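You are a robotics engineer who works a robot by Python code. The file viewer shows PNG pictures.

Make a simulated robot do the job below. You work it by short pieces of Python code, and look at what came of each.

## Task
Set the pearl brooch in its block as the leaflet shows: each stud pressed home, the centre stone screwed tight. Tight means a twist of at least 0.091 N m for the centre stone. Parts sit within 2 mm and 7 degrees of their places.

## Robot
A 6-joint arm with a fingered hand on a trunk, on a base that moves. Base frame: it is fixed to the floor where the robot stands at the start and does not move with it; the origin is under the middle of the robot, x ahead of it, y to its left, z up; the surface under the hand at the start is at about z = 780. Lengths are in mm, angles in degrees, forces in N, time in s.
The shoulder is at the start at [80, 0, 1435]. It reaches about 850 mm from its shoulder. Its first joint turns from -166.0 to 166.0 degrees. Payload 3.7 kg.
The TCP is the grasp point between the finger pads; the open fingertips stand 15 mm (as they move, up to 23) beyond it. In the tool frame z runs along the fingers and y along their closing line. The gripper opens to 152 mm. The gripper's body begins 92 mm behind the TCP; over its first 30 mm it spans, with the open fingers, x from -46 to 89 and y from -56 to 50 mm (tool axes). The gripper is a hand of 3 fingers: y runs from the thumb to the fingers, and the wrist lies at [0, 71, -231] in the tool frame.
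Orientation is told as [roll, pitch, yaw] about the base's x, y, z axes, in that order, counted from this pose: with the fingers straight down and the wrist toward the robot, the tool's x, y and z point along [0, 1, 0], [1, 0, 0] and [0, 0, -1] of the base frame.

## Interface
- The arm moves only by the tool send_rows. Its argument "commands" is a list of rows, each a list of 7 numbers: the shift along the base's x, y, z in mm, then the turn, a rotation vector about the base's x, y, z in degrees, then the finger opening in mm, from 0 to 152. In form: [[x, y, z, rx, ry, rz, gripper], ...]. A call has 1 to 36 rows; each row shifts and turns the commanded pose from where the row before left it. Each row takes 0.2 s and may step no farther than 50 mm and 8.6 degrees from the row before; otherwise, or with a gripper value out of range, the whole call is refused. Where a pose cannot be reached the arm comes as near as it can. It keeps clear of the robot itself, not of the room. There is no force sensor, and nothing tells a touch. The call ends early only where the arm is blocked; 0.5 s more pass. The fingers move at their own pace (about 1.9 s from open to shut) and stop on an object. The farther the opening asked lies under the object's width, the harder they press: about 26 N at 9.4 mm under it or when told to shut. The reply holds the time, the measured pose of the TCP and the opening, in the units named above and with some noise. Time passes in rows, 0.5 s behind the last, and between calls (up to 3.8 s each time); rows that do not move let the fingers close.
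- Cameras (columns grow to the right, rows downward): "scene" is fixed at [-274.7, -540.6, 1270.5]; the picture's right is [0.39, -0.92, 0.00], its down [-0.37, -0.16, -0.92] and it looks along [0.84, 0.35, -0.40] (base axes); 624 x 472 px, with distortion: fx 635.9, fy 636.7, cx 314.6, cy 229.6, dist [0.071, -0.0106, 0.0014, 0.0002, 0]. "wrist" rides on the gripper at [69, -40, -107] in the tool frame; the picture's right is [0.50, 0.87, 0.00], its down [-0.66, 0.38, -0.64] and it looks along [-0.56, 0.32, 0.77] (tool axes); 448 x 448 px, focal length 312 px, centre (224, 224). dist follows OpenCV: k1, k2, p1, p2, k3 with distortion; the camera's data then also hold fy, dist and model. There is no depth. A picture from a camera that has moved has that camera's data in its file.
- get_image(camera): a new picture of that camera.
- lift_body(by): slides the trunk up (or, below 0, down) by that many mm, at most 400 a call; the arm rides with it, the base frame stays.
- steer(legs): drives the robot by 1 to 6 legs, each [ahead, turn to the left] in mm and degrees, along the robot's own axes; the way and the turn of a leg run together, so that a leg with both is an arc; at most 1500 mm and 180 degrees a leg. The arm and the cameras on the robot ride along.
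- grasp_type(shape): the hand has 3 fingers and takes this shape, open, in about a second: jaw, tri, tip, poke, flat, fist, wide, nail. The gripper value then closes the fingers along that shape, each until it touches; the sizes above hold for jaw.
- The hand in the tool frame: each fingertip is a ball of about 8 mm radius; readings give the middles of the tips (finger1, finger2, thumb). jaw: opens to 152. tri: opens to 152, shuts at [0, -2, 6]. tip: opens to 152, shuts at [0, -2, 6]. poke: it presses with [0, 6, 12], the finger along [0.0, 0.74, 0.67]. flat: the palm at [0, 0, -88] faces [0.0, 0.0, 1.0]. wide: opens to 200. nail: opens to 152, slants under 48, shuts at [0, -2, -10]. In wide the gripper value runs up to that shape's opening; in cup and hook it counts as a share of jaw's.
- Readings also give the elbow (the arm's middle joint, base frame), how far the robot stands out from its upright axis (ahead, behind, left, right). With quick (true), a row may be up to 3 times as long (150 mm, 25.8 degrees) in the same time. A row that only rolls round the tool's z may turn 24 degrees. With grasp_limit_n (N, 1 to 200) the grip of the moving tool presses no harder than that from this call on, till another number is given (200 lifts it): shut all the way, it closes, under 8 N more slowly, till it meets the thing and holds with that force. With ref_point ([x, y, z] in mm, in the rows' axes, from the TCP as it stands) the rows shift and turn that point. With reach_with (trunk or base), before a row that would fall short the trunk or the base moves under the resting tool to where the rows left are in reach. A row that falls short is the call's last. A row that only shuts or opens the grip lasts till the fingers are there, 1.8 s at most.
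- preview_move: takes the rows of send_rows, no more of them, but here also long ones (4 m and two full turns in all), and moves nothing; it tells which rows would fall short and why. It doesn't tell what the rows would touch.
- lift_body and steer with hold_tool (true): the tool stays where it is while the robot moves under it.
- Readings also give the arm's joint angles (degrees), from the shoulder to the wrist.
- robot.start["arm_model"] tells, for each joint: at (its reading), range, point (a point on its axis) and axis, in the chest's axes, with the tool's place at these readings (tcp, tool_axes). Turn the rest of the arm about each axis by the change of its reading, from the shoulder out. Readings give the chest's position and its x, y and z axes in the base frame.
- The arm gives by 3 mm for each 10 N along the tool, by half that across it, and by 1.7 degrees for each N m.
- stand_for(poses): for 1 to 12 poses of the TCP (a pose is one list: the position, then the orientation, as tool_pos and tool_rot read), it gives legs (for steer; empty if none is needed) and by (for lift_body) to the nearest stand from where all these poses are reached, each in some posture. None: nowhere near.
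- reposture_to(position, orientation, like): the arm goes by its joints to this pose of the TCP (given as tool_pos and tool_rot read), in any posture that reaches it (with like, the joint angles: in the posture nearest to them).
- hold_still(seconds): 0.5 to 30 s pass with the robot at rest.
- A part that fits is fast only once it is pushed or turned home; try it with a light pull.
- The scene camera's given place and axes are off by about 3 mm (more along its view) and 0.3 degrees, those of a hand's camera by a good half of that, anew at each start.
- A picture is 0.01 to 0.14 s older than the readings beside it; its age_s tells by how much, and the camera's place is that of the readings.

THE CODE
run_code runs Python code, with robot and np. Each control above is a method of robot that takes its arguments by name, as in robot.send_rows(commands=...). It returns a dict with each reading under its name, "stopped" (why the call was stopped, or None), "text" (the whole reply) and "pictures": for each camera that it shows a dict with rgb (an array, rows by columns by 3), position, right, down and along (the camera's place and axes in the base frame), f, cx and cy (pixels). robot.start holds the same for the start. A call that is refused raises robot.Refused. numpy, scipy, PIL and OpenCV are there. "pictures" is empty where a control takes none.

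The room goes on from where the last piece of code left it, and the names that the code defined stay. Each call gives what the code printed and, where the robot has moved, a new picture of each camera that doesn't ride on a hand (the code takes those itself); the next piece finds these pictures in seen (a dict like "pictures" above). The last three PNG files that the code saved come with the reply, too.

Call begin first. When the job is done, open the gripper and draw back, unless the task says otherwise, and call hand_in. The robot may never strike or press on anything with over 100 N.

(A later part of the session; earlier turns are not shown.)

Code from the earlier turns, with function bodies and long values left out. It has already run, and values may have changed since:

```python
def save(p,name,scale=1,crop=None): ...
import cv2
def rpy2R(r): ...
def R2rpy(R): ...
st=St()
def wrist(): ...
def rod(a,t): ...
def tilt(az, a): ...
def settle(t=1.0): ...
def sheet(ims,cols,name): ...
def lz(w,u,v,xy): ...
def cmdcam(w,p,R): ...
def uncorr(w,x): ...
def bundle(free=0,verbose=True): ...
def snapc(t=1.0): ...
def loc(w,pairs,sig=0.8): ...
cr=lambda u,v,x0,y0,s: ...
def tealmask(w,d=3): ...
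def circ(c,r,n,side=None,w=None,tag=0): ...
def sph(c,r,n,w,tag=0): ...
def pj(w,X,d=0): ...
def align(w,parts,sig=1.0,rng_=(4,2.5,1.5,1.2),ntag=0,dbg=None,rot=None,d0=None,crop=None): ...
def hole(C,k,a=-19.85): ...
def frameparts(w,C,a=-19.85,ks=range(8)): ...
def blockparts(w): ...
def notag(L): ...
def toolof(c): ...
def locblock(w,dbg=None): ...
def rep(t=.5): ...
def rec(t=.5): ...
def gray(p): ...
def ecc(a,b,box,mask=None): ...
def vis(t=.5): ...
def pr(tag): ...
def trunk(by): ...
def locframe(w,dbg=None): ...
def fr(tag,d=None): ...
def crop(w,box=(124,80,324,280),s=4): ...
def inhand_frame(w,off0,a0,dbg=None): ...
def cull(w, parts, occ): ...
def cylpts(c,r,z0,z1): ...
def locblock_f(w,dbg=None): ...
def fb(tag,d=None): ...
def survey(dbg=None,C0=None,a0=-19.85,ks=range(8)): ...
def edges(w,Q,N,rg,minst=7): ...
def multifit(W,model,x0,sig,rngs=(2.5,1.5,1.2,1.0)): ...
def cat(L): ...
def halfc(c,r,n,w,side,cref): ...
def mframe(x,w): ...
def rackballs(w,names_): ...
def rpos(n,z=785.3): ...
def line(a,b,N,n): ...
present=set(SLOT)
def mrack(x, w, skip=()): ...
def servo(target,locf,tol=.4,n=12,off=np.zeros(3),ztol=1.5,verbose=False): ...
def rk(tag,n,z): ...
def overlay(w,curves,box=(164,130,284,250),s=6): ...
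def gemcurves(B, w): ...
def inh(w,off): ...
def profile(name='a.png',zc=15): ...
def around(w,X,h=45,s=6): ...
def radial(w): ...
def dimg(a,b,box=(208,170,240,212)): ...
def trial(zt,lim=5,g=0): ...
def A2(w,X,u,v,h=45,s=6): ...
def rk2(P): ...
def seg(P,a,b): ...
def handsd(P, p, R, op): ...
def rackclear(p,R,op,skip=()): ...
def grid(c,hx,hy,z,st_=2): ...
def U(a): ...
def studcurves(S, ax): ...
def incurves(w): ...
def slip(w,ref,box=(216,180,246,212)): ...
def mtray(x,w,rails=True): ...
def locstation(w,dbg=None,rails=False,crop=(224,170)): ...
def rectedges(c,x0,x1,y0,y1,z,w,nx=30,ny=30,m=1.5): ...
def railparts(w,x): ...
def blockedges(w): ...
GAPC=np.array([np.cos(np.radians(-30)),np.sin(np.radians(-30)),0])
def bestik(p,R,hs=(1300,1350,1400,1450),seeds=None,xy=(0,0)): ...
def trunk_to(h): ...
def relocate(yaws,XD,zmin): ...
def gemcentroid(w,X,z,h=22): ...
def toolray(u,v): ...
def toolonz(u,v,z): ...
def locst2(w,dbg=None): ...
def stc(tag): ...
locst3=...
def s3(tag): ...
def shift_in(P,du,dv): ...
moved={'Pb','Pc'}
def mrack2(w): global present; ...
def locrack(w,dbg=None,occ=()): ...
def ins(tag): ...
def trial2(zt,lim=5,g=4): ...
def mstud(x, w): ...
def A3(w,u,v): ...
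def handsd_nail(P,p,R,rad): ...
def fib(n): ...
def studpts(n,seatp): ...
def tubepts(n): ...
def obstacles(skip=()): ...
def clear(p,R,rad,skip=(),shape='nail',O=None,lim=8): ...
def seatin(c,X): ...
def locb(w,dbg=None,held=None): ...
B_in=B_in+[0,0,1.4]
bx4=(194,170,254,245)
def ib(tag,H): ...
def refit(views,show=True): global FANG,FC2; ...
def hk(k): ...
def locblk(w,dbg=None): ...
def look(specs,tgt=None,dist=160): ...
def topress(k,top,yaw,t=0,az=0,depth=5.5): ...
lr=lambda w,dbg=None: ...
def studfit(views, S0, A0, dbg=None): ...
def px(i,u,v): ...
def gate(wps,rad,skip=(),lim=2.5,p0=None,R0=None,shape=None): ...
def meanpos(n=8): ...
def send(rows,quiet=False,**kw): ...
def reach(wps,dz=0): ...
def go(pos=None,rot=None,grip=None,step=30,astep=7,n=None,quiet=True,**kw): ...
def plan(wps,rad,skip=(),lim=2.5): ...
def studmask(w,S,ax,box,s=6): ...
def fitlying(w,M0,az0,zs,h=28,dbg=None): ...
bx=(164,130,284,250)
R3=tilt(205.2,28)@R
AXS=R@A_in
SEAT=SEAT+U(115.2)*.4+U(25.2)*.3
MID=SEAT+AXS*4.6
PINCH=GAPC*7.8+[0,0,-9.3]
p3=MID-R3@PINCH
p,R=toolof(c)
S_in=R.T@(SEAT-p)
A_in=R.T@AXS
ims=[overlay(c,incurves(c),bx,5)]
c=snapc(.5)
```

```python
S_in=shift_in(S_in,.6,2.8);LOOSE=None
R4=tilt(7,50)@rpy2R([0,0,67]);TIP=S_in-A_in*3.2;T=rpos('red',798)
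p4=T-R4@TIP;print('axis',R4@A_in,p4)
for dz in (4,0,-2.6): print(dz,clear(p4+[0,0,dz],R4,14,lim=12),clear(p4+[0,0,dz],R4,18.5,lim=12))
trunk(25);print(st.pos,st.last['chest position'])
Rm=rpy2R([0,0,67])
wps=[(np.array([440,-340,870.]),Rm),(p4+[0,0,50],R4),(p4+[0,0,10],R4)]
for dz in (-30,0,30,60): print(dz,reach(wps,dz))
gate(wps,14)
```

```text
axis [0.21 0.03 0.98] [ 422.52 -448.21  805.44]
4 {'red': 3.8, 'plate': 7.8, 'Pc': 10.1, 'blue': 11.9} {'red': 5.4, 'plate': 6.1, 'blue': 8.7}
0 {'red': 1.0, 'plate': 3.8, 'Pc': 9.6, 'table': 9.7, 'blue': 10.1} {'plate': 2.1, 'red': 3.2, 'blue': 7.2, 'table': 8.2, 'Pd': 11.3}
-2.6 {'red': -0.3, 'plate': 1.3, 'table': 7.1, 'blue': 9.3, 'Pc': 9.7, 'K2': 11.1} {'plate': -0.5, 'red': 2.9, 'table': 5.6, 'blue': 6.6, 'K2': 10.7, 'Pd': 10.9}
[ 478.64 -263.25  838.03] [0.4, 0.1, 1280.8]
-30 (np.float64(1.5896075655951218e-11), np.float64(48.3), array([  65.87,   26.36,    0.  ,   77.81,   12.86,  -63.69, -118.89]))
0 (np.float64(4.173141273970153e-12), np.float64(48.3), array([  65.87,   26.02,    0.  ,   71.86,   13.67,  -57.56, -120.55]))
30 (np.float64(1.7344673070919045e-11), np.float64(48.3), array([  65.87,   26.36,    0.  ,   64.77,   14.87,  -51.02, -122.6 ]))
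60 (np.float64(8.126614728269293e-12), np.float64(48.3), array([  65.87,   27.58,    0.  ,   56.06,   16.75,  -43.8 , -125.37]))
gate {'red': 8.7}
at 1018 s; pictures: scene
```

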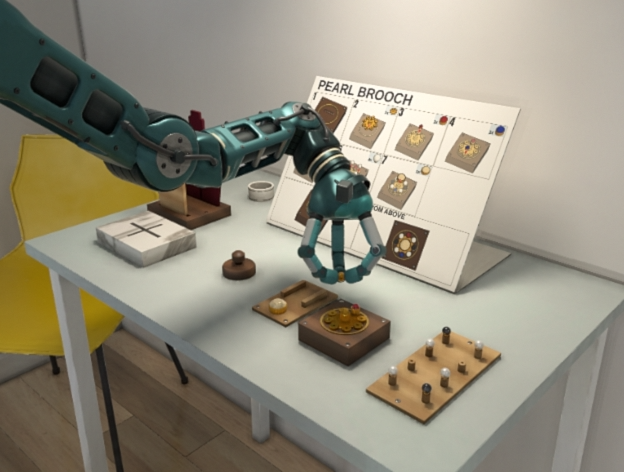

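```python
go(*wps[0],step=12,astep=4);c=snapc(.5);ims=[overlay(c,incurves(c),bx,5)]
go(*wps[1],step=12,astep=4);go(*wps[2],step=8)
lrk=lambda w,dbg=None:locrack(w,dbg,occ=[np.concatenate(incurves(w))])
dbg=[];c=lrk(snapc(1),dbg);p,R=toolof(c);print(p+R@TIP-T,c['shift'],c['n'],c['med'],c['sd'])
ims.append(overlay(c,incurves(c)+[circ(T,4.86,24)[0],circ(T,1.6,12)[0]],bx,5));ims.append(cv2.resize(dbg[0],(600,600)))
sheet(ims,3,'a.png');save(c,'b.png',2)
```

```text
[ 1.23  1.74 11.25] [0.47 0.07 1.53] 255 0.2519949508479358 [0.05 0.03 0.03]
at 1026 s; pictures: scene, a.png, b.png
```

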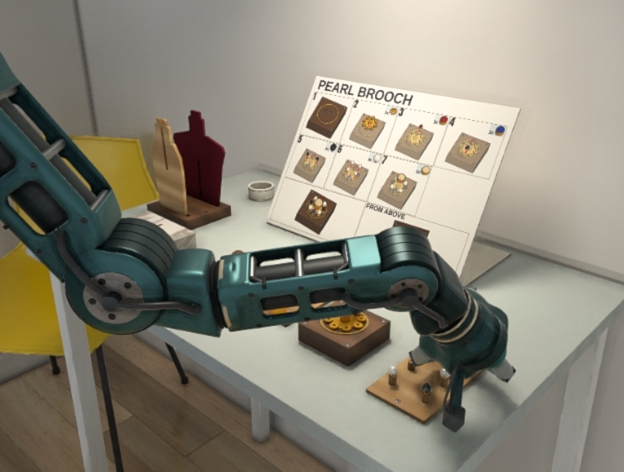

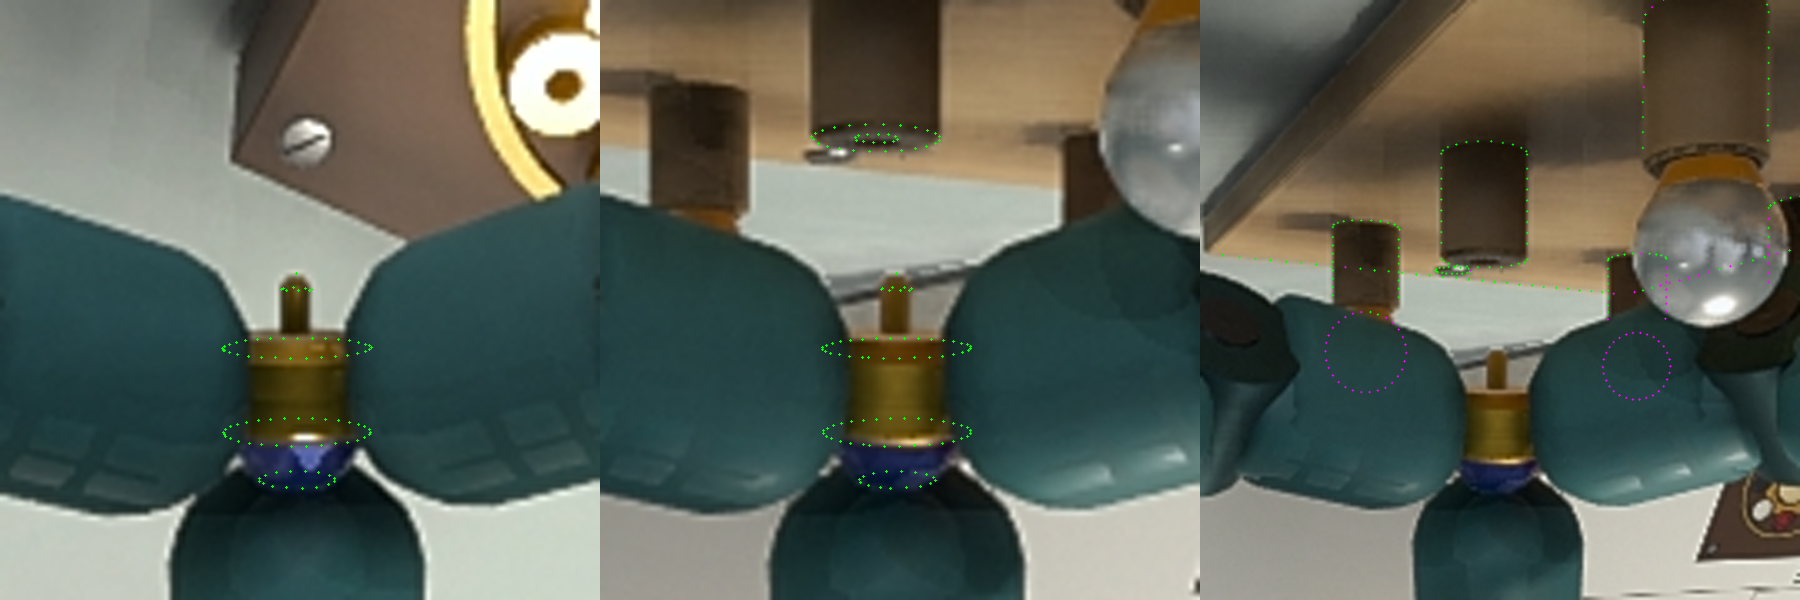

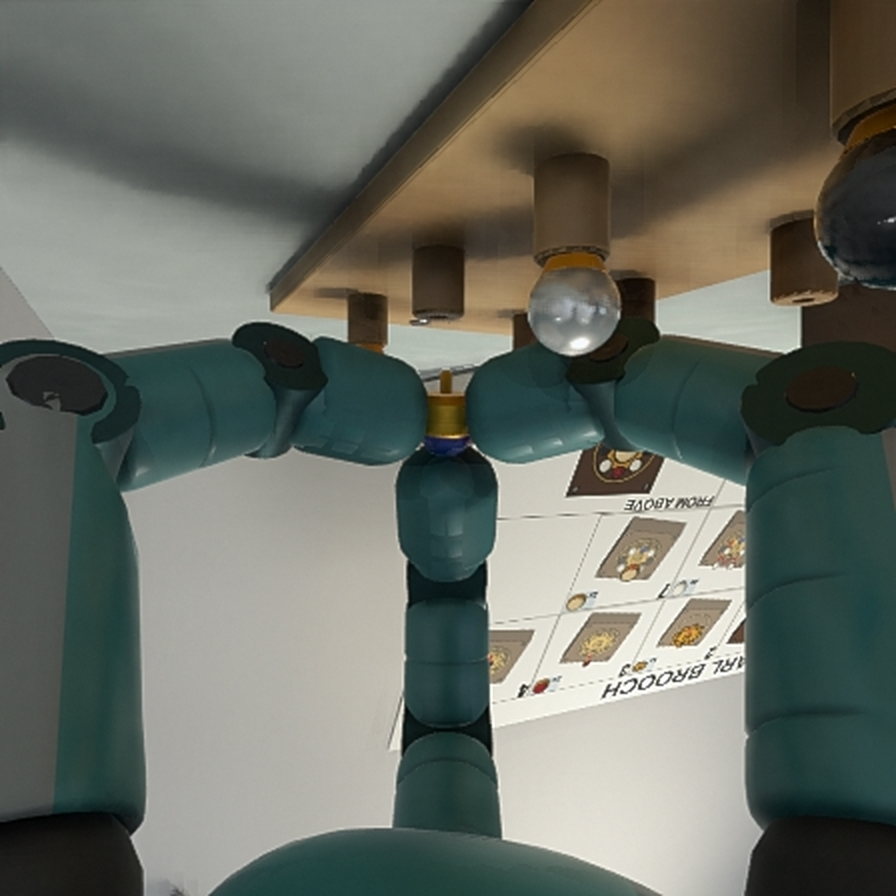

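```python
c,e=servo(T+[0,0,4.5],lrk,off=TIP,tol=.3,n=14,ztol=1.3,verbose=True)
ims=[overlay(c,incurves(c)+[circ(T,4.86,24)[0],circ(T,1.6,12)[0]],bx,5)]
p,R=toolof(c);d=p+R@TIP-T
if np.hypot(*d[:2])<.45:
    for zt in (1.8,.3,-1.1):
        trunk(zt-d[2]);c=lrk(snapc(.5));p,R=toolof(c);d=p+R@TIP-T;print(d,p-st.pos,radial(c))
        ims.append(overlay(c,incurves(c)+[circ(T,4.86,24)[0],circ(T,1.6,12)[0]],bx,5))
        if np.hypot(*d[:2])>.8: break
sheet(ims,2,'a.png')
```

```text
servo 8 err [-0.13 -0.27  0.25] n 223 med 0.28 sd [0.06 0.03 0.03] [[-1.2, -1.8, -6.7], [-0.7, 0.1, 0.4], [-0.3, -0.8, 0.5], [-0.2, -0.6, -0.4], [0.5, -0.1, 0.1], [0.4, -0.2, 0.1], [0.6, -0.0, 1.2], [-0.1, -0.3, 0.2]]
[ 0.48 -0.05  1.67] [ 1.13  2.9  -0.19] [14.05  9.62 13.  ]
[ 0.31 -0.24  0.9 ] [0.96 2.72 0.41] [14.05  9.62 13.  ]
[ 0.09 -0.18 -1.56] [ 0.74  2.79 -0.07] [14.05  9.62 13.5 ]
at 1039 s; pictures: scene, a.png
```

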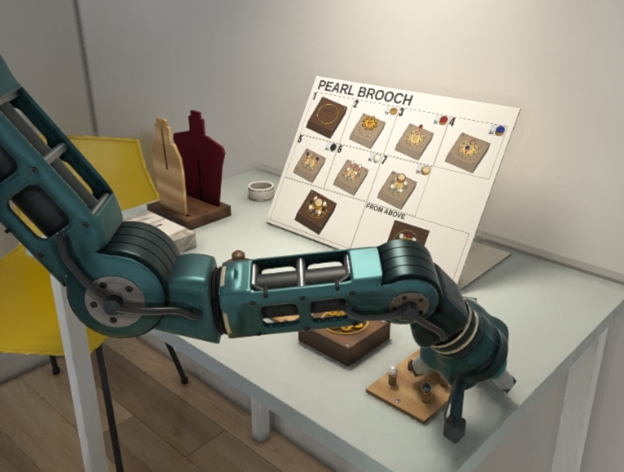

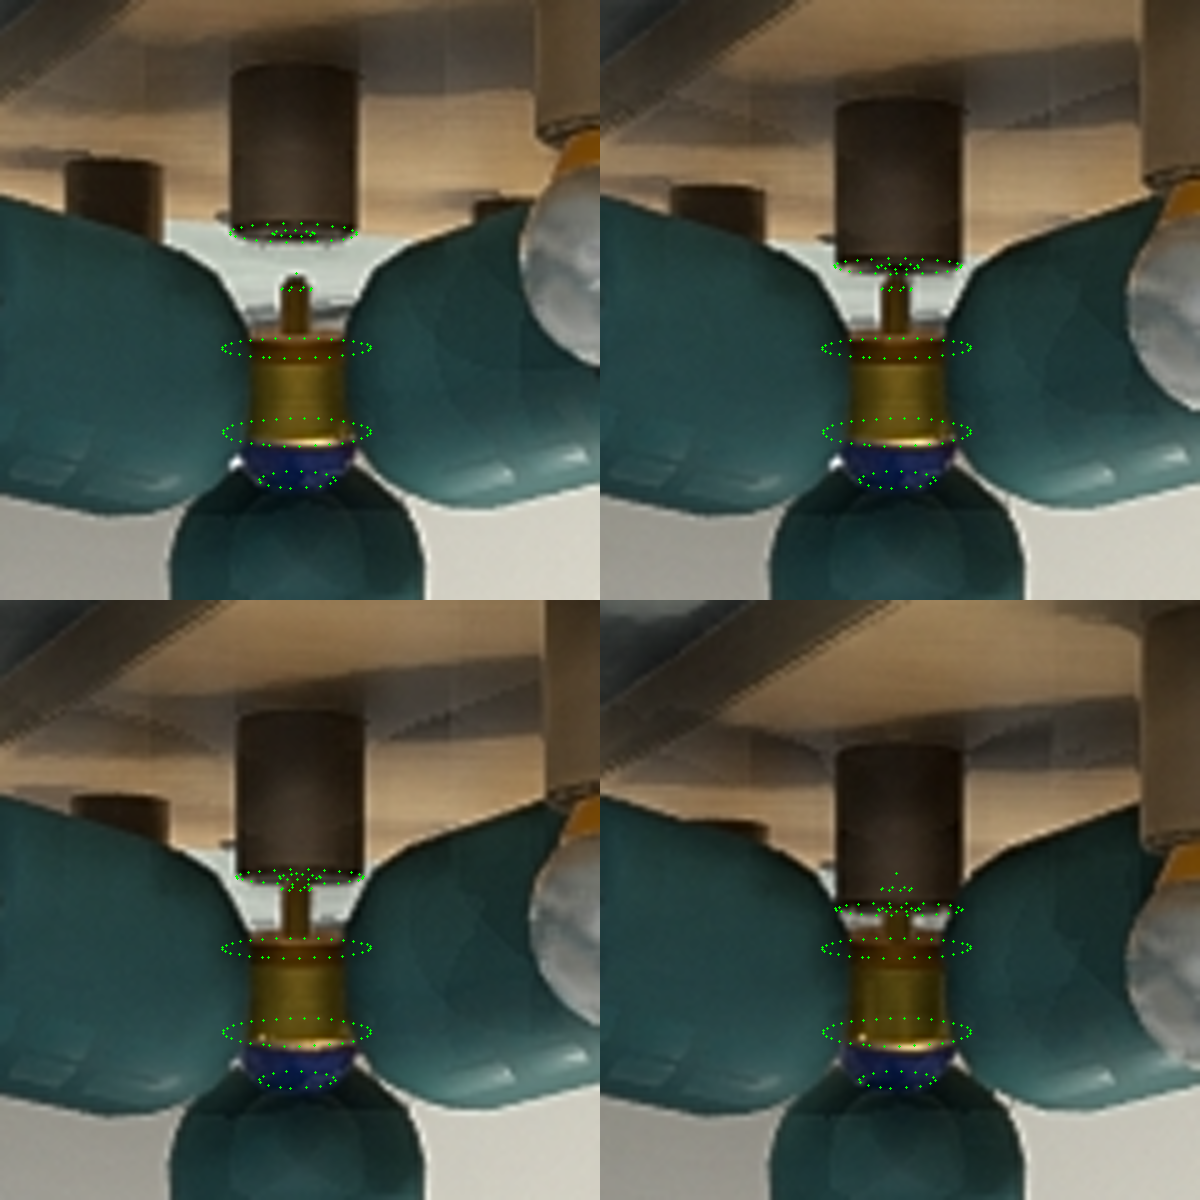

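```python
trunk(-1.0);c=lrk(snapc(.5));p,R=toolof(c);d=p+R@TIP-T;print(d,p-st.pos,radial(c));ims=[crop(c,bx,5)]
go(grip=16,n=8);c=lrk(snapc(1));ims.append(overlay(c,gemcurves(T,c),bx,5));print(radial(c))
sheet(ims,2,'a.png')
```

```text
[-0.19 -0.27 -2.33] [0.45 2.7  0.19] [14.05  9.62 12.11]
[15.99 14.71 16.11]
at 1044 s; pictures: scene, a.png
```

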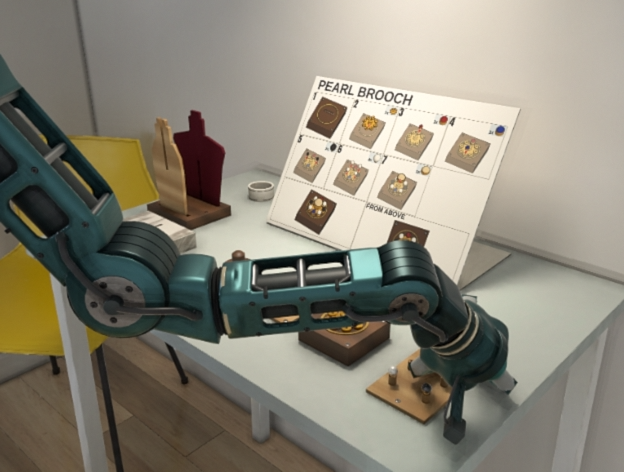

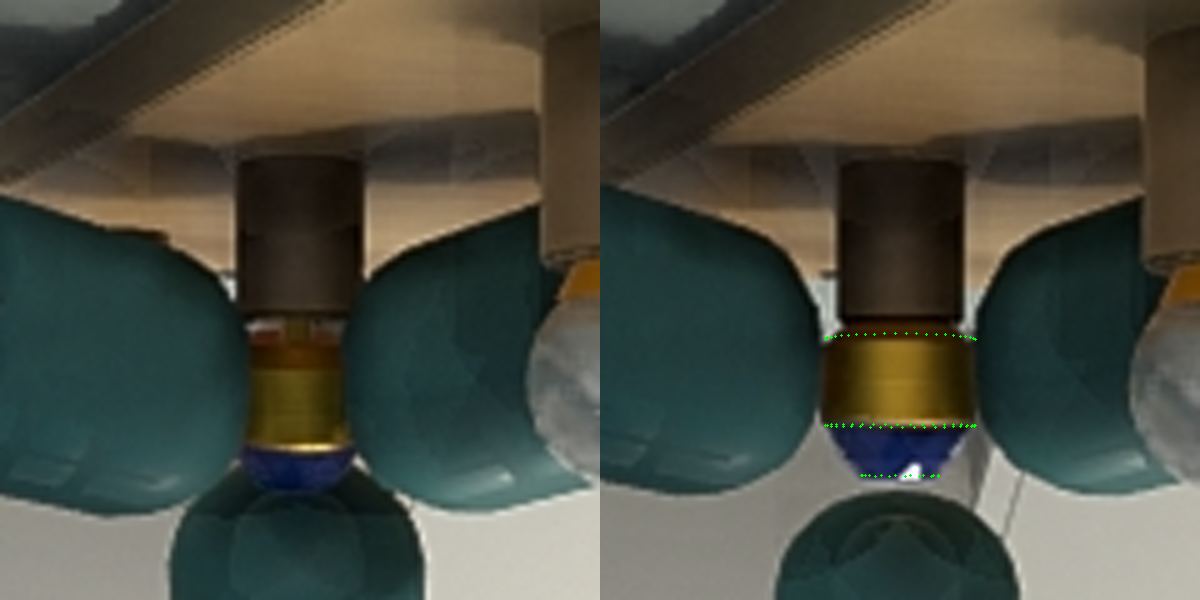

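```python
go(grip=21,n=4);trunk(20);c=lrk(snapc(.5));ims=[overlay(c,gemcurves(T,c),(164,100,284,220),5)]
trunk(35);c=locrack(snapc(.5))
sheet(ims,1,'a.png')
present=present|{'red'}   # the blue stud stands in the 'red' tube
print(present,moved,B_in,bx4)
```

```text
{'Pc', 'red', 'K1', 'K2', 'Pd', 'Pb', 'Pa'} {'Pc', 'Pb'} [ 0.7  -0.52  2.93] (194, 170, 254, 245)
at 1048 s; pictures: scene, a.png
```

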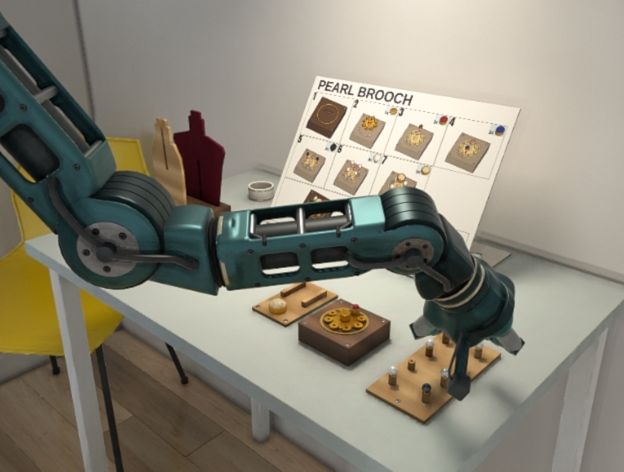

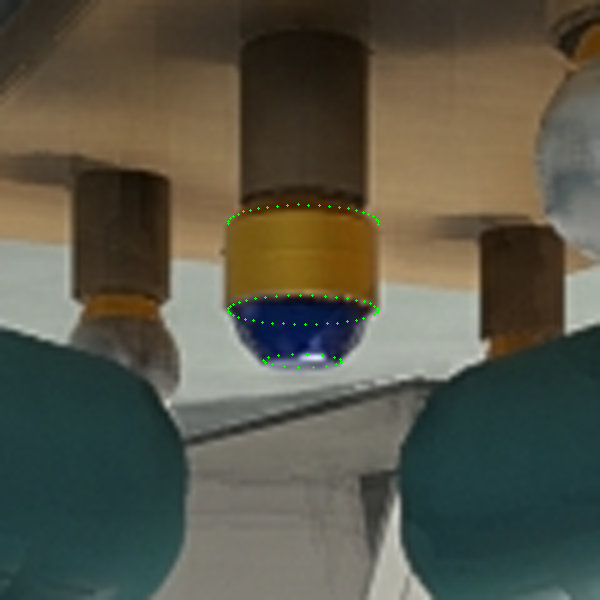

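```python
H=hk(4);Ri=rpy2R([0,0,100])
for y in (94,100,106): print(y,clear(H-[0,0,-2.9],rpy2R([0,0,y]),12.5,lim=8),clear(H-[0,0,-2.9],rpy2R([0,0,y]),17.5,lim=8))
X=rpos('red',798);SIN=np.array([0,0,1.0]);Rk=rpy2R([0,0,70])
plan([(np.array([410,-440,875.]),Rk)],18.5)
go([410,-440,875],Rk,grip=20);trunk_to(1320);st.R=Rk
plan([(X+[0,0,35],Rk),(X+[0,0,1],Rk)],18,skip=['red']);print(reach([(H+[0,0,30],Ri),(H,Ri)]))
go(X+[0,0,35],Rk);go(X+[0,0,16],step=10)
c,e=servo(X+[0,0,14],locrack,off=SIN,tol=.35)
bx3=(184,170,264,260)
sheet([overlay(c,gemcurves(X,c),bx,6)],1,'a.png')
```

```text
94 {'frame': 1.6} {'frame': 2.6}
100 {'frame': 3.1} {'frame': 4.5}
106 {'frame': 1.7} {'frame': 2.7}
gate {}
trunk [1.1, -0.2, 1325.0] tool moved [-0.2 -0.2  0.3] None [46.4, 40.6, 0.0, 60.7, -35.5, -82.2, -117.1] [253.0, -179.9, 1086.0]
gate {'Pa': 4.9, 'Pc': 5.1}
(np.float64(1.543154407103842e-11), np.float64(60.7), array([  33.87,   13.78,    0.  ,   93.01,  -28.26,  -78.18, -135.15]))
servo 12 err [0.46 0.56 0.29] n 227 med 0.21 sd [0.04 0.04 0.07]
at 1064 s; pictures: scene, a.png
```

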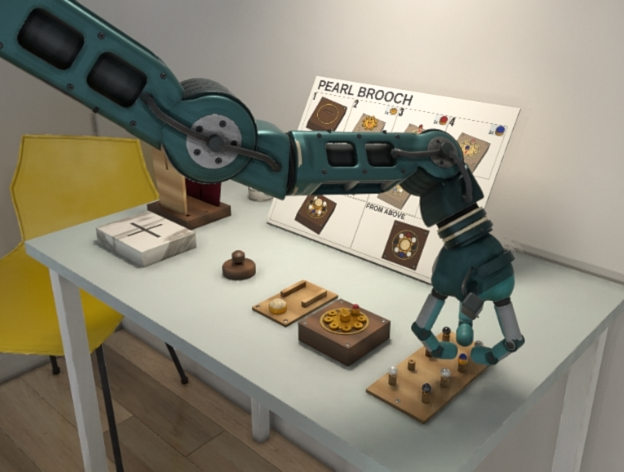

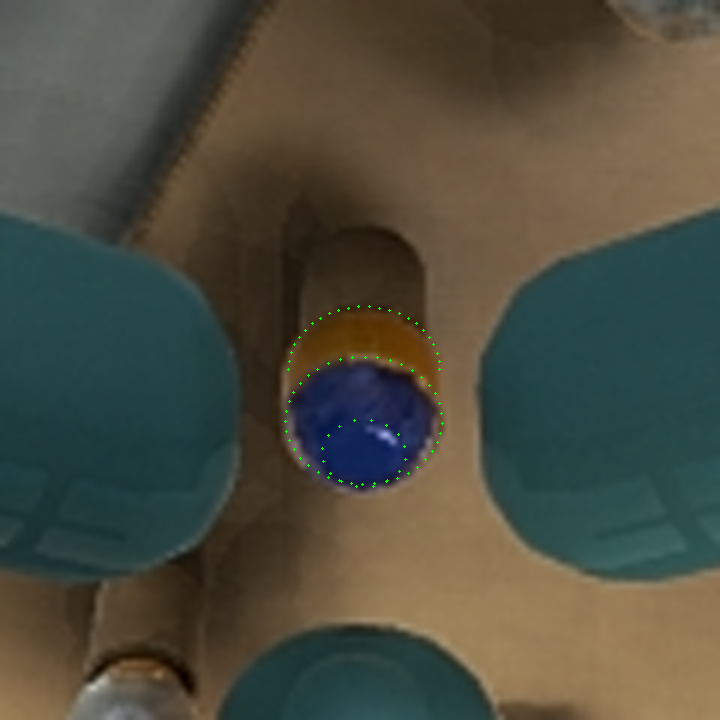

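```python
c,e=servo(X+[0,0,14],locrack,off=SIN,tol=.35,verbose=True)
assert np.hypot(*e[:2])<.5
trunk(-(14-e[2]));c1=locrack(snapc(.5));print(seatin(c1,X))
go(grip=3,grasp_limit_n=5);settle(1);c2=locrack(snapc(.5));B_in=seatin(c2,X);print(B_in,c2['op'],radial(c2),c2['tips'][:,2])
ims=[overlay(c,gemcurves(X,c),bx3,7) for c in(c1,c2)]
trunk(2.5);w=snapc(2);ims.append(overlay(w,gemcurves(inh(w,B_in),w),bx3,7));sheet(ims,3,'a.png')
```

```text
servo 6 err [-0.27 -0.09 -0.49] n 216 med 0.23 sd [0.05 0.05 0.08] [[0.4, 0.6, 0.2], [-0.2, -0.6, 0.5], [-0.2, -0.5, 0.3], [0.7, 0.0, 0.3], [0.7, 0.1, -0.4], [-0.3, -0.1, -0.5]]
[0.34 0.12 0.81]
[0.3  0.13 0.79] 9.2 [11.32 12.34 10.7 ] [-10.6 -11.2 -10.5]
at 1076 s; pictures: scene, a.png
```

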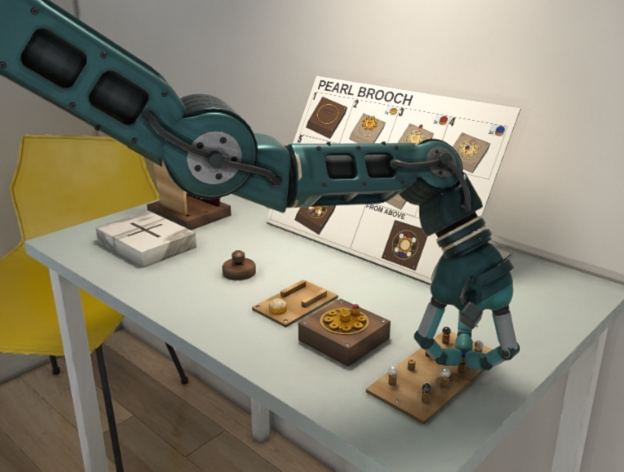

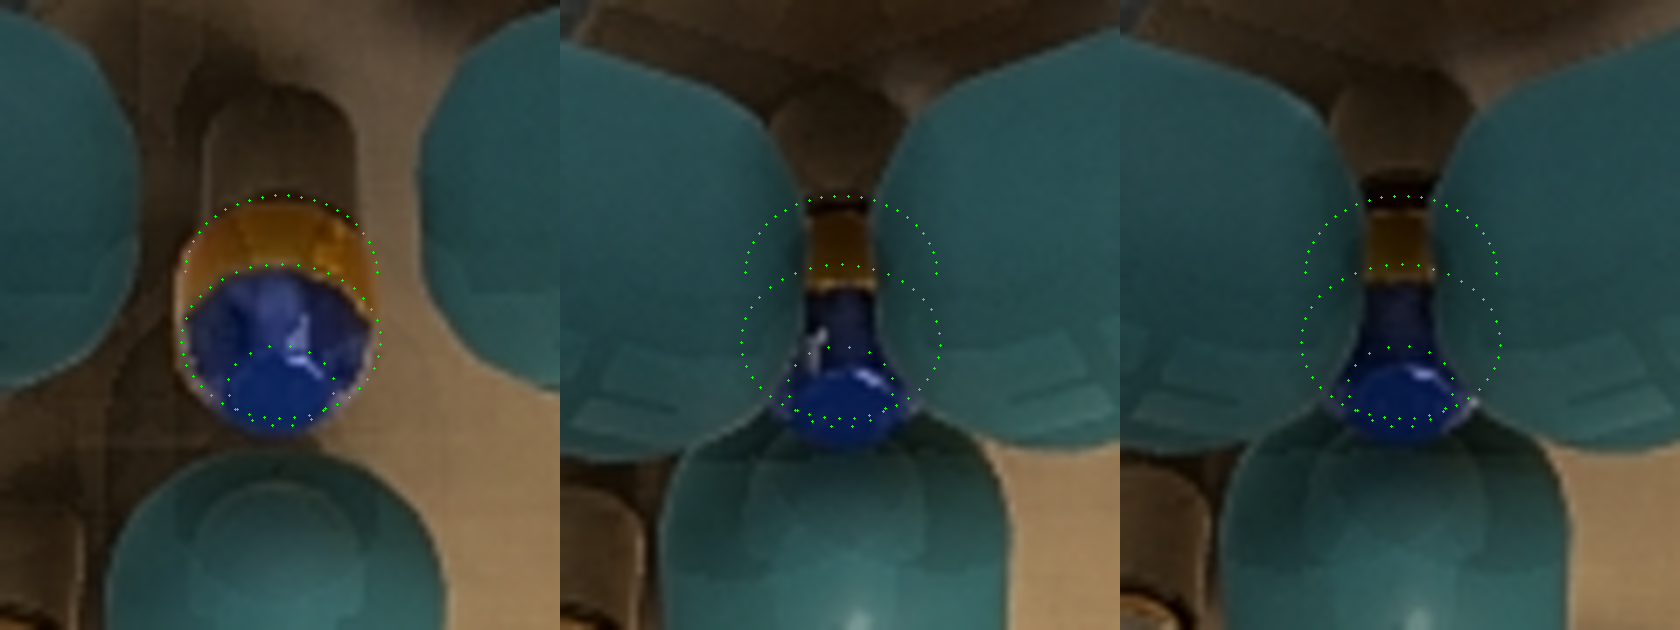

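```python
w0=w
trunk(6);w1=snapc(1);print(w1['tips'][:,2],radial(w1))
trunk(12)
for d in [(4,0,0),(-4,4,0),(0,-4,0)]*2: go(st.pos+d,n=2)
w2=snapc(1);print(w2['tips'][:,2],radial(w2))
present.discard('red');sheet([overlay(w,gemcurves(inh(w,B_in),w),bx3,7) for w in (w0,w1,w2)],3,'a.png')
```

```text
[-10.6 -10.8 -10. ] [11.32 13.22 11.11]
[-10.6 -10.8 -10.8] [11.32 13.22 10.61]
at 1085 s; pictures: scene, a.png
```

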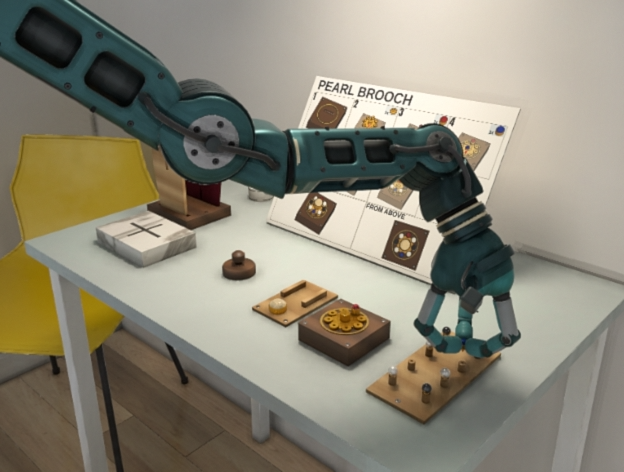

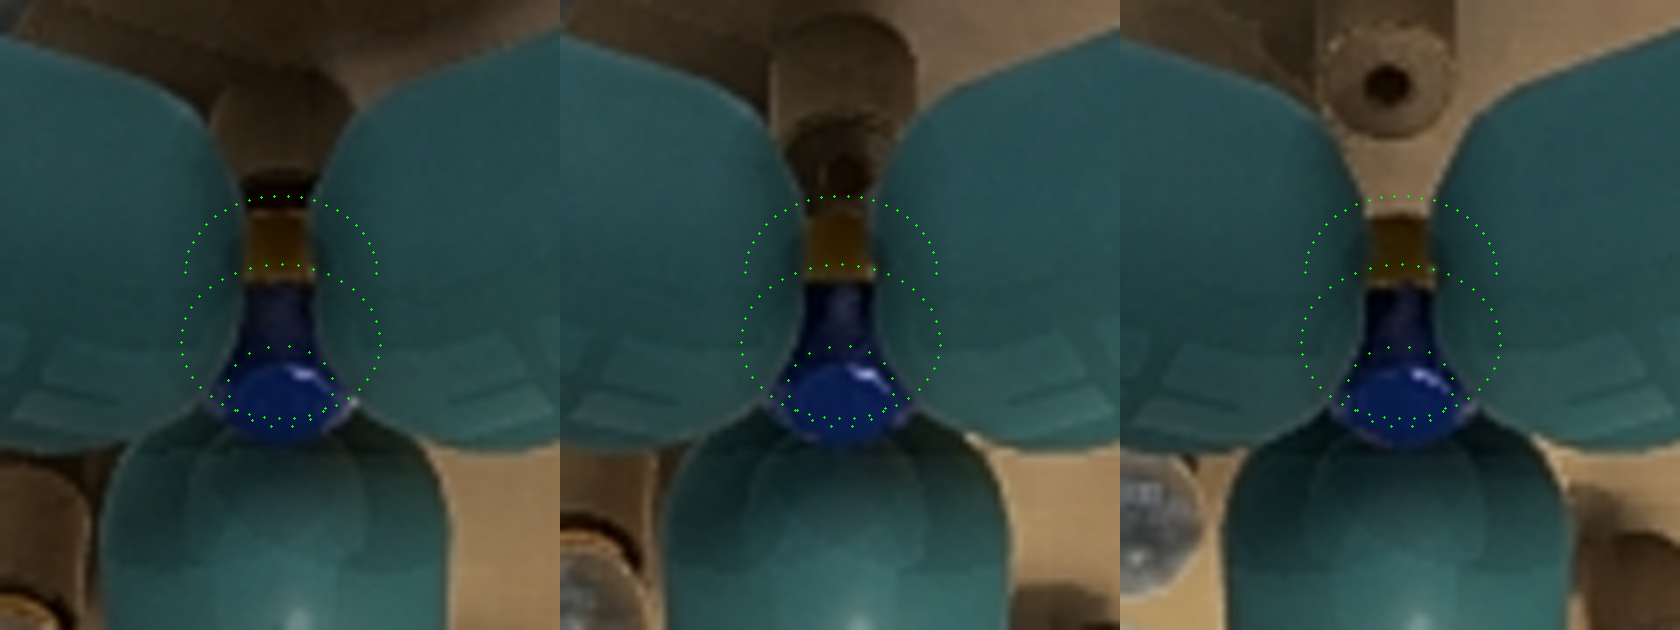

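```python
B_in=B_in-GAPC*.85+[0,0,-.7];print(B_in)
H=hk(4);pr_=H-Ri@B_in
trunk(18)
wp=[(np.array([400,-400,850.]),rpy2R([0,0,80])),(pr_+[0,0,32],Ri)]
plan(wp+[(pr_+[0,0,8],Ri)],13)
for p_,r_ in wp: go(p_,r_,step=10,astep=4)
lf=lambda w,dbg=None:locb(w,dbg,B_in)
c,e=servo(H+[0,0,24],lf,off=B_in,tol=.8,n=4)
go(st.pos+e+[0,0,-15],step=4)
c,e=servo(H+[0,0,8],lf,off=B_in,tol=.3,n=14,ztol=1.2,verbose=True)
dbg=[];c=lf(snapc(.5),dbg);sheet([dbg[0],overlay(c,gemcurves(inh(c,B_in),c)+[circ(H,2.1,12)[0]],(184,170,264,250),9)],2,'a.png');print(radial(c))
```

```text
[-0.43  0.55  0.09]
gate {'frame': 4.5}
servo 3 err [-0.56  0.01  1.41] n 323 med 0.19 sd [0.05 0.04 0.07] 
servo 1 err [-0.02 -0.06 -0.92] n 266 med 0.2 sd [0.06 0.05 0.07] [[-0.0, -0.1, -0.9]]
[11.32 12.04 11.61]
at 1096 s; pictures: scene, a.png
```

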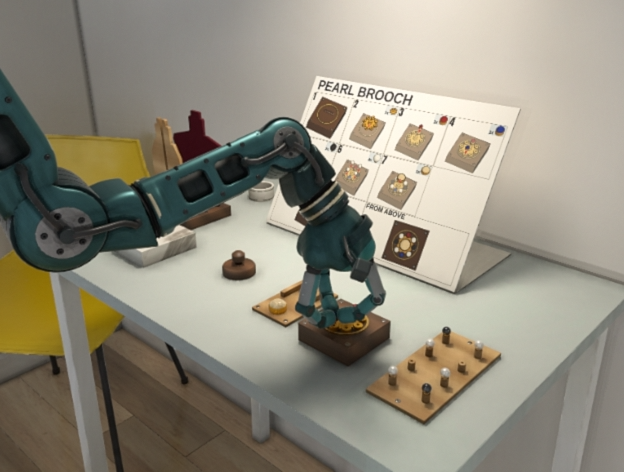

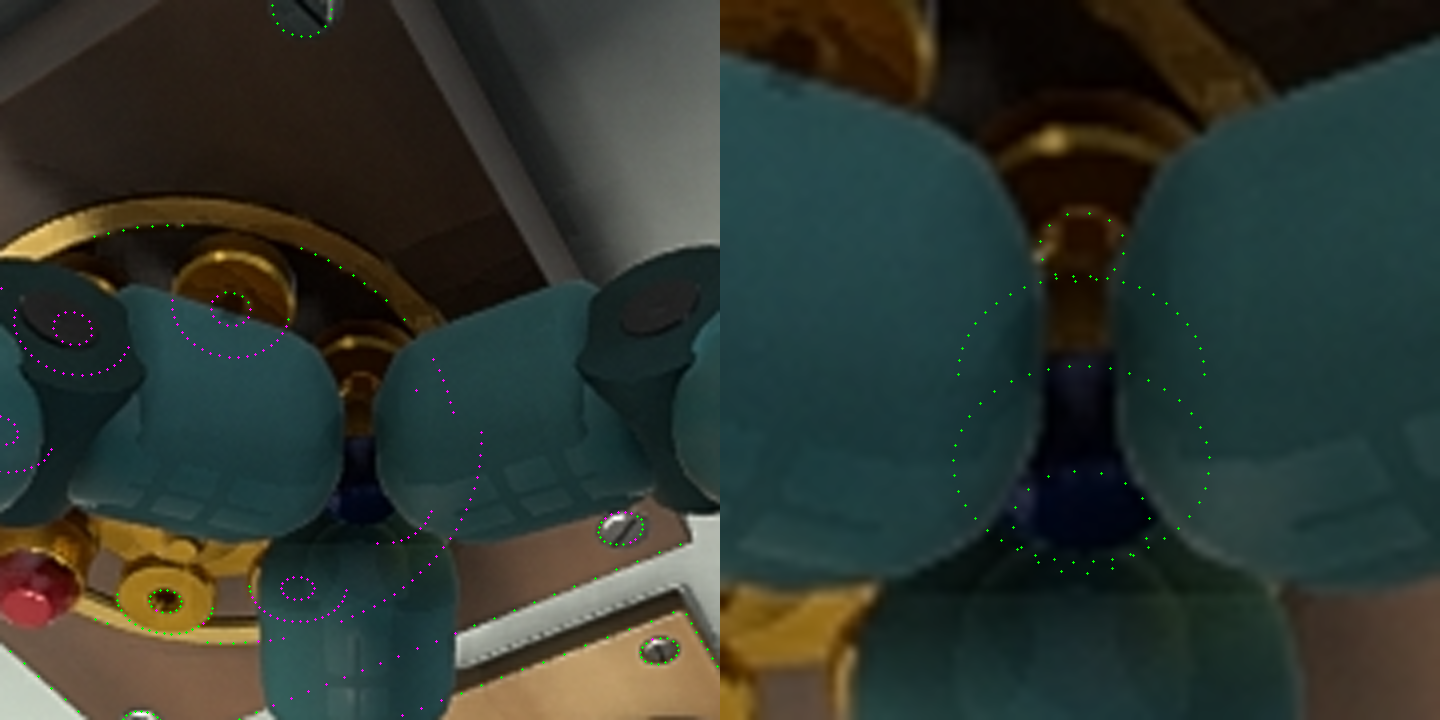

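```python
B_in=B_in+[0,0,1.4];ims=[]
c,d,b0=ib('hover',H)
for by in [-2,-1.5,-1.5,-1.2]:
    trunk(by);c,d,b=ib(by,H)
    if b-b0>1.3: break
sheet(ims,5,'a.png')
```

```text
hover seat-hole [0.05 0.01 7.57] vis-cmd [-1.03  2.03  1.77] 8.5 [11.32 12.04 11.61] [-10.6 -10.5 -10.7] 265
-2 seat-hole [ 0.34 -0.3   5.06] vis-cmd [-0.75  1.73  1.26] 8.9 [11.32 12.04 11.61] [-10.6 -10.5 -10.7] 263
-1.5 seat-hole [ 0.42 -0.3   4.21] vis-cmd [-0.67  1.73  1.91] 8.8 [11.32 12.04 11.61] [-10.6 -10.5 -10.7] 261
-1.5 seat-hole [ 0.34 -0.28  3.87] vis-cmd [-0.75  1.75  3.07] 9.3 [11.32 12.04 11.61] [-10.6 -10.5 -10.7] 267
-1.2 seat-hole [ 0.32 -0.32  3.46] vis-cmd [-0.77  1.71  3.86] 9.5 [11.32 12.93 11.61] [-10.6 -10.6 -10.7] 268
at 1102 s; pictures: scene, a.png
```

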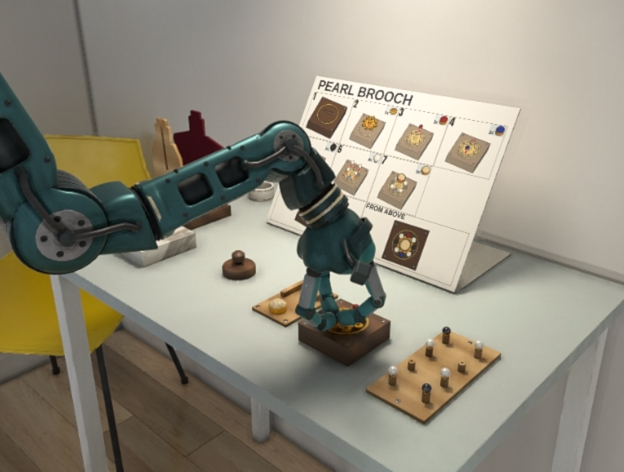

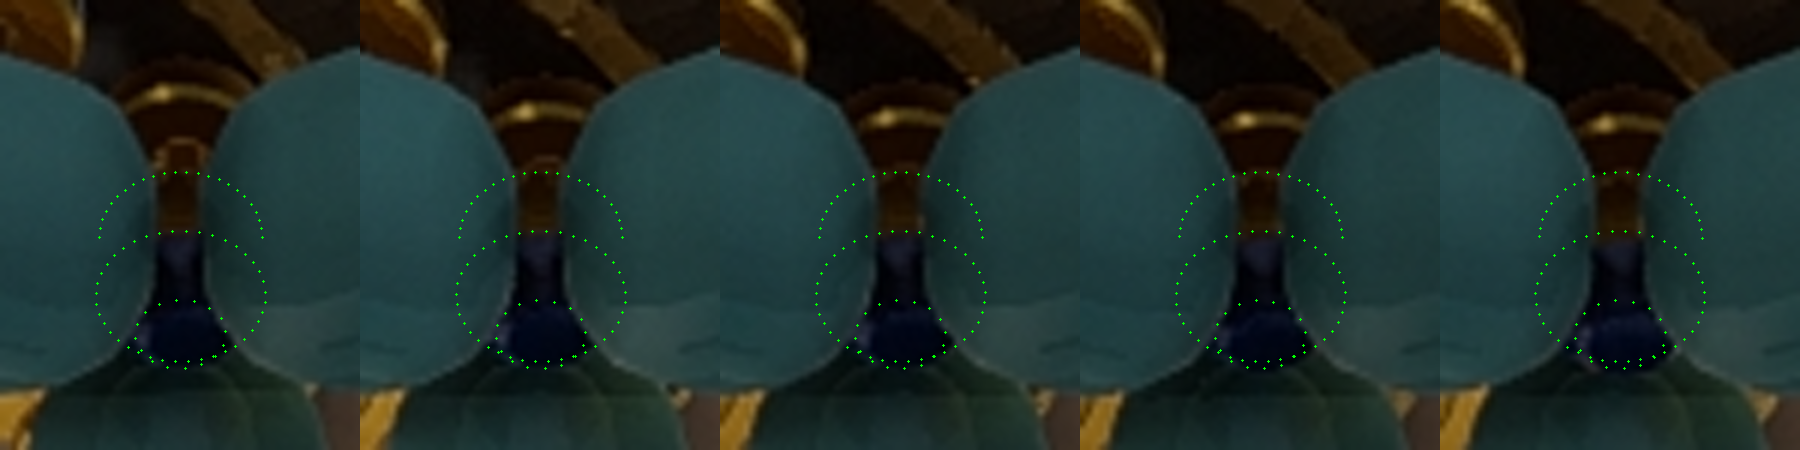

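```python
trunk(6)
def avgsnap(n=5,t=.5):
    c=snapc(t);A=[np.asarray(c['rgb']).astype(float)]+[np.asarray(wrist()['rgb']).astype(float) for i in range(n-1)]
    c=dict(c);c['rgb']=np.mean(A,0).astype(np.uint8);c['f32']=np.mean(A,0);return c
def gam(im,g=.55): return (255*(im/255.)**g).astype(np.uint8)
c=lf(avgsnap(8));p,R=toolof(c);print(p+R@B_in-H,radial(c))
bx5=(200,180,248,240)
ims=[gam(crop(w,bx5,10)) for w in (c1,w2,c)]
sheet(ims,3,'a.png')
for w in (c1,w0,w1,w2,c):
    im=np.asarray(w['rgb']).astype(float)[192:216,222:226].mean(1)
    print(np.round(im[:,0]).astype(int))
```

```text
[ 0.18 -0.14  6.73] [11.32 12.93 11.61]
[ 48  50  50  54  57  40  46  76  76  80  82  84  89  95 102 107  63  41  43  50  53  55  52  45]
[44 49 29 24 10 12 14 17 42 36 36 38 40 42 43 50 54 62 32 18 18 21 22 22]
[24 21 22 22 22 21 31 41 44 40 44 44 44 46 48 52 55 52 25 17 24 27 27 24]
[119 119 118 121 124 126 123 125  84  39  41  43  44  44  45  48  50  52  46  22  12  14  17  22]
[27 30 58 39 37 42 42 26 26 24 25 28 34 37 44 38 28 28 26 25 22 21 14  9]
at 1103 s; pictures: scene, a.png
```

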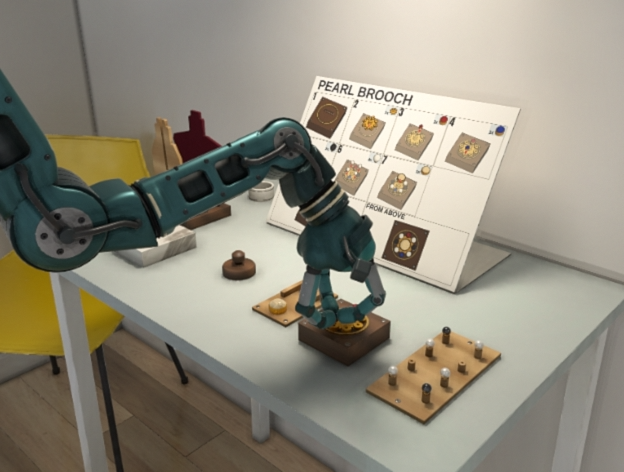

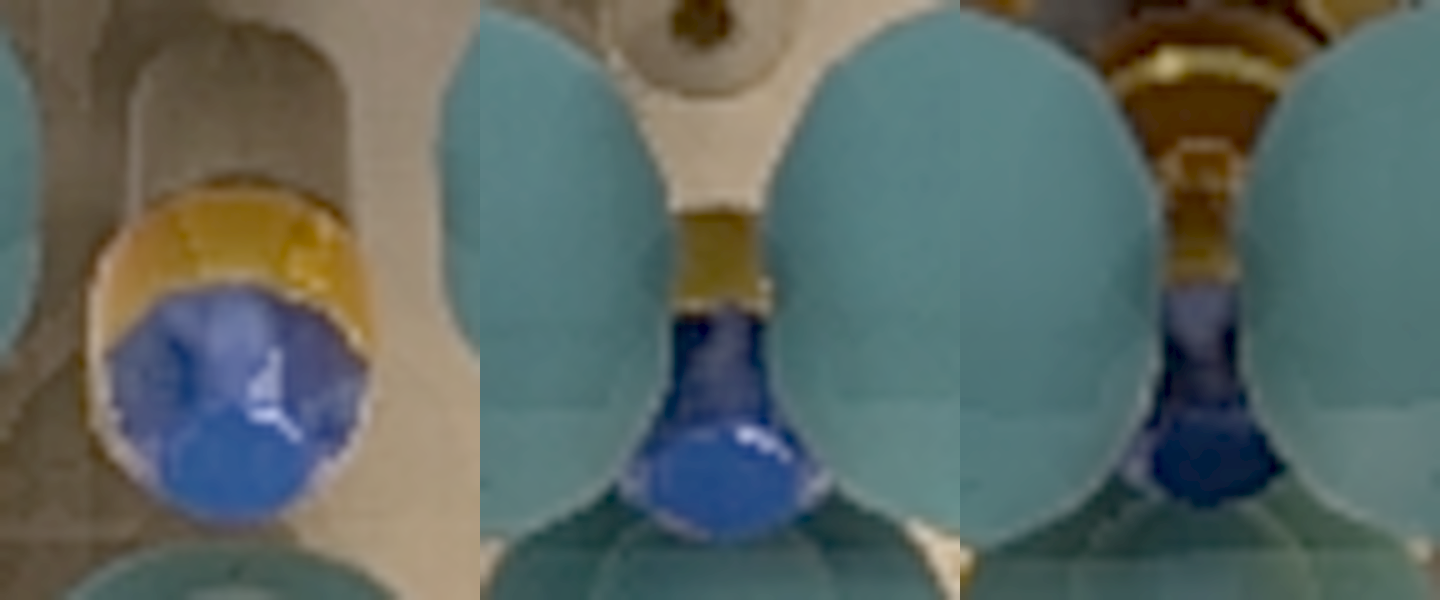

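```python
print(st.last['trunk travel left (down, up)'])
trunk(40);ca=avgsnap(8);trunk(60);cb=avgsnap(8)
sheet([gam(crop(w,bx5,10),.7) for w in (w2,ca,cb)],3,'a.png')
for w in (c1,w2,ca,cb):
    im=np.asarray(w['rgb']).astype(float)[192:238,222:226].mean(1)
    for k in (0,2): print(' '.join('%3d'%v for v in im[:,k]))
    print()
```

```text
[-707.0, 133.0]
 47  49  50  54  56  40  45  76  76  79  81  83  88  94 102 107  63  40  43  49  53  55  51  45  38  41  53  51  33  33  14  12  12  13  13  13  12  12  17  28  34  37  39  29  25  22
 22  23  23  27  30  12   5  16   3   2   3   3   6   9  19  46  45  62  86 101 110 115 114 110 104 107 120 122 111 113  93  91  93  94  93  94  93  93  87  73  45  30  34  30  30  29

118 118 118 121 124 125 123 125  84  39  40  43  44  44  45  47  50  52  45  22  11  13  17  21  19  19  15  16  15  10  17  21   9   8   9   7   7   8   8   8   9  16  11  16  17  18
 71  70  69  72  74  76  74  80  43   0   1   2   3   2   2   3   5  14  26  23  25  32  37  43  43  46  44  46  48  49  66  81  74  76  76  75  75  75  74  70  63  56  38  37  38  40

 58  56  59  62  69  69  66  63  57  57  60  60  62  61  52  42  24  21  21  20  16  10   5   9  10   9   6  15  24   7   4   5   5   4   4   3   3   7   5   6   6   6   9  15  16  19
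 38  38  39  36  31  17   8   4   1   3   5   6   8  12  17  28  28  32  33  32  27  20  15  18  18  19  20  36  50  33  28  27  27  26  26  24  22  22  17  17  17  18  24  32  36  39

182 182 180 194 140  79  75  74  67  67  69  69  71  71  95  64  33  28  27  22  16   8   9  12  12  10   9  38  46  14   6   8   8   7   6   6   8   7   6   7   8   7  12  17  18  21
177 177 173 181 112  30  11   7   2   5   7   8   8   8  44  40  33  40  42  35  27  18  20  23  25  26  32  71  84  51  41  41  40  38  36  33  30  23  18  17  18  19  28  35  38  41
at 1107 s; pictures: scene, a.png
```

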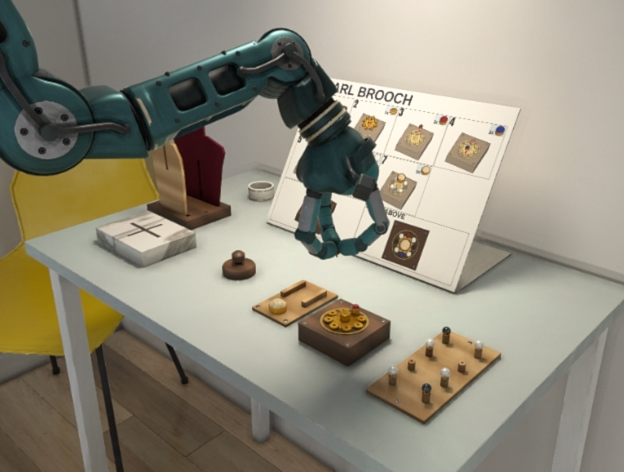

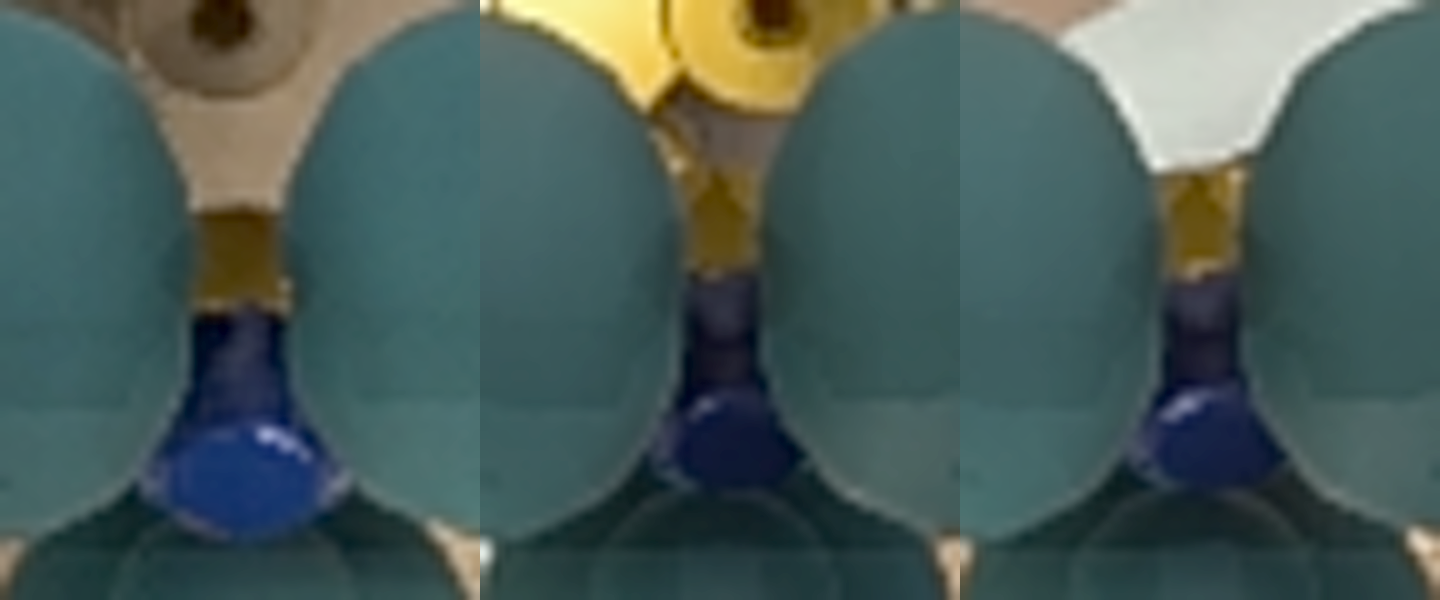

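```python
PERP=np.array([.5,.866,0])
A_in=-np.array([0,0,1.])-GAPC*.16+PERP*.1;A_in/=np.linalg.norm(A_in)
S_in=GAPC*-.1+PERP*.35+[0,0,-5.15]-A_in*7.9;print(S_in,S_in-A_in*4.4)
def sc2(S,A):
    L=studcurves(S,A);return [L[0],L[1],L[2],L[4]]
p,R=toolof(cb);p1,R1=toolof(c1)
sheet([gam(overlay(c1,sc2(X,[0,0,1]),bx5,12),.7),gam(overlay(cb,sc2(p+R@S_in,R@A_in),bx5,12),.7)],2,'a.png')
def upright(R0,A):
    a=R0@A;ax=np.cross(a,[0,0,1.]);s=np.linalg.norm(ax);return rod(ax/s,np.arcsin(s))@R0
Ru=upright(Ri,A_in);print(R2rpy(Ru),Ru@A_in,clear(H-Ru@S_in,Ru,11.5,lim=9),clear(H-Ru@S_in,Ru,17.5,lim=9))
```

```text
[ 0.78 -0.94  2.61] [ 1.16 -1.66  6.94]
[ -5.06  -9.42 100.42] [ 0. -0.  1.] {'frame': 0.1, 'block': 3.5} {'frame': -0.5, 'block': 2.4}
at 1107 s; pictures: a.png
```

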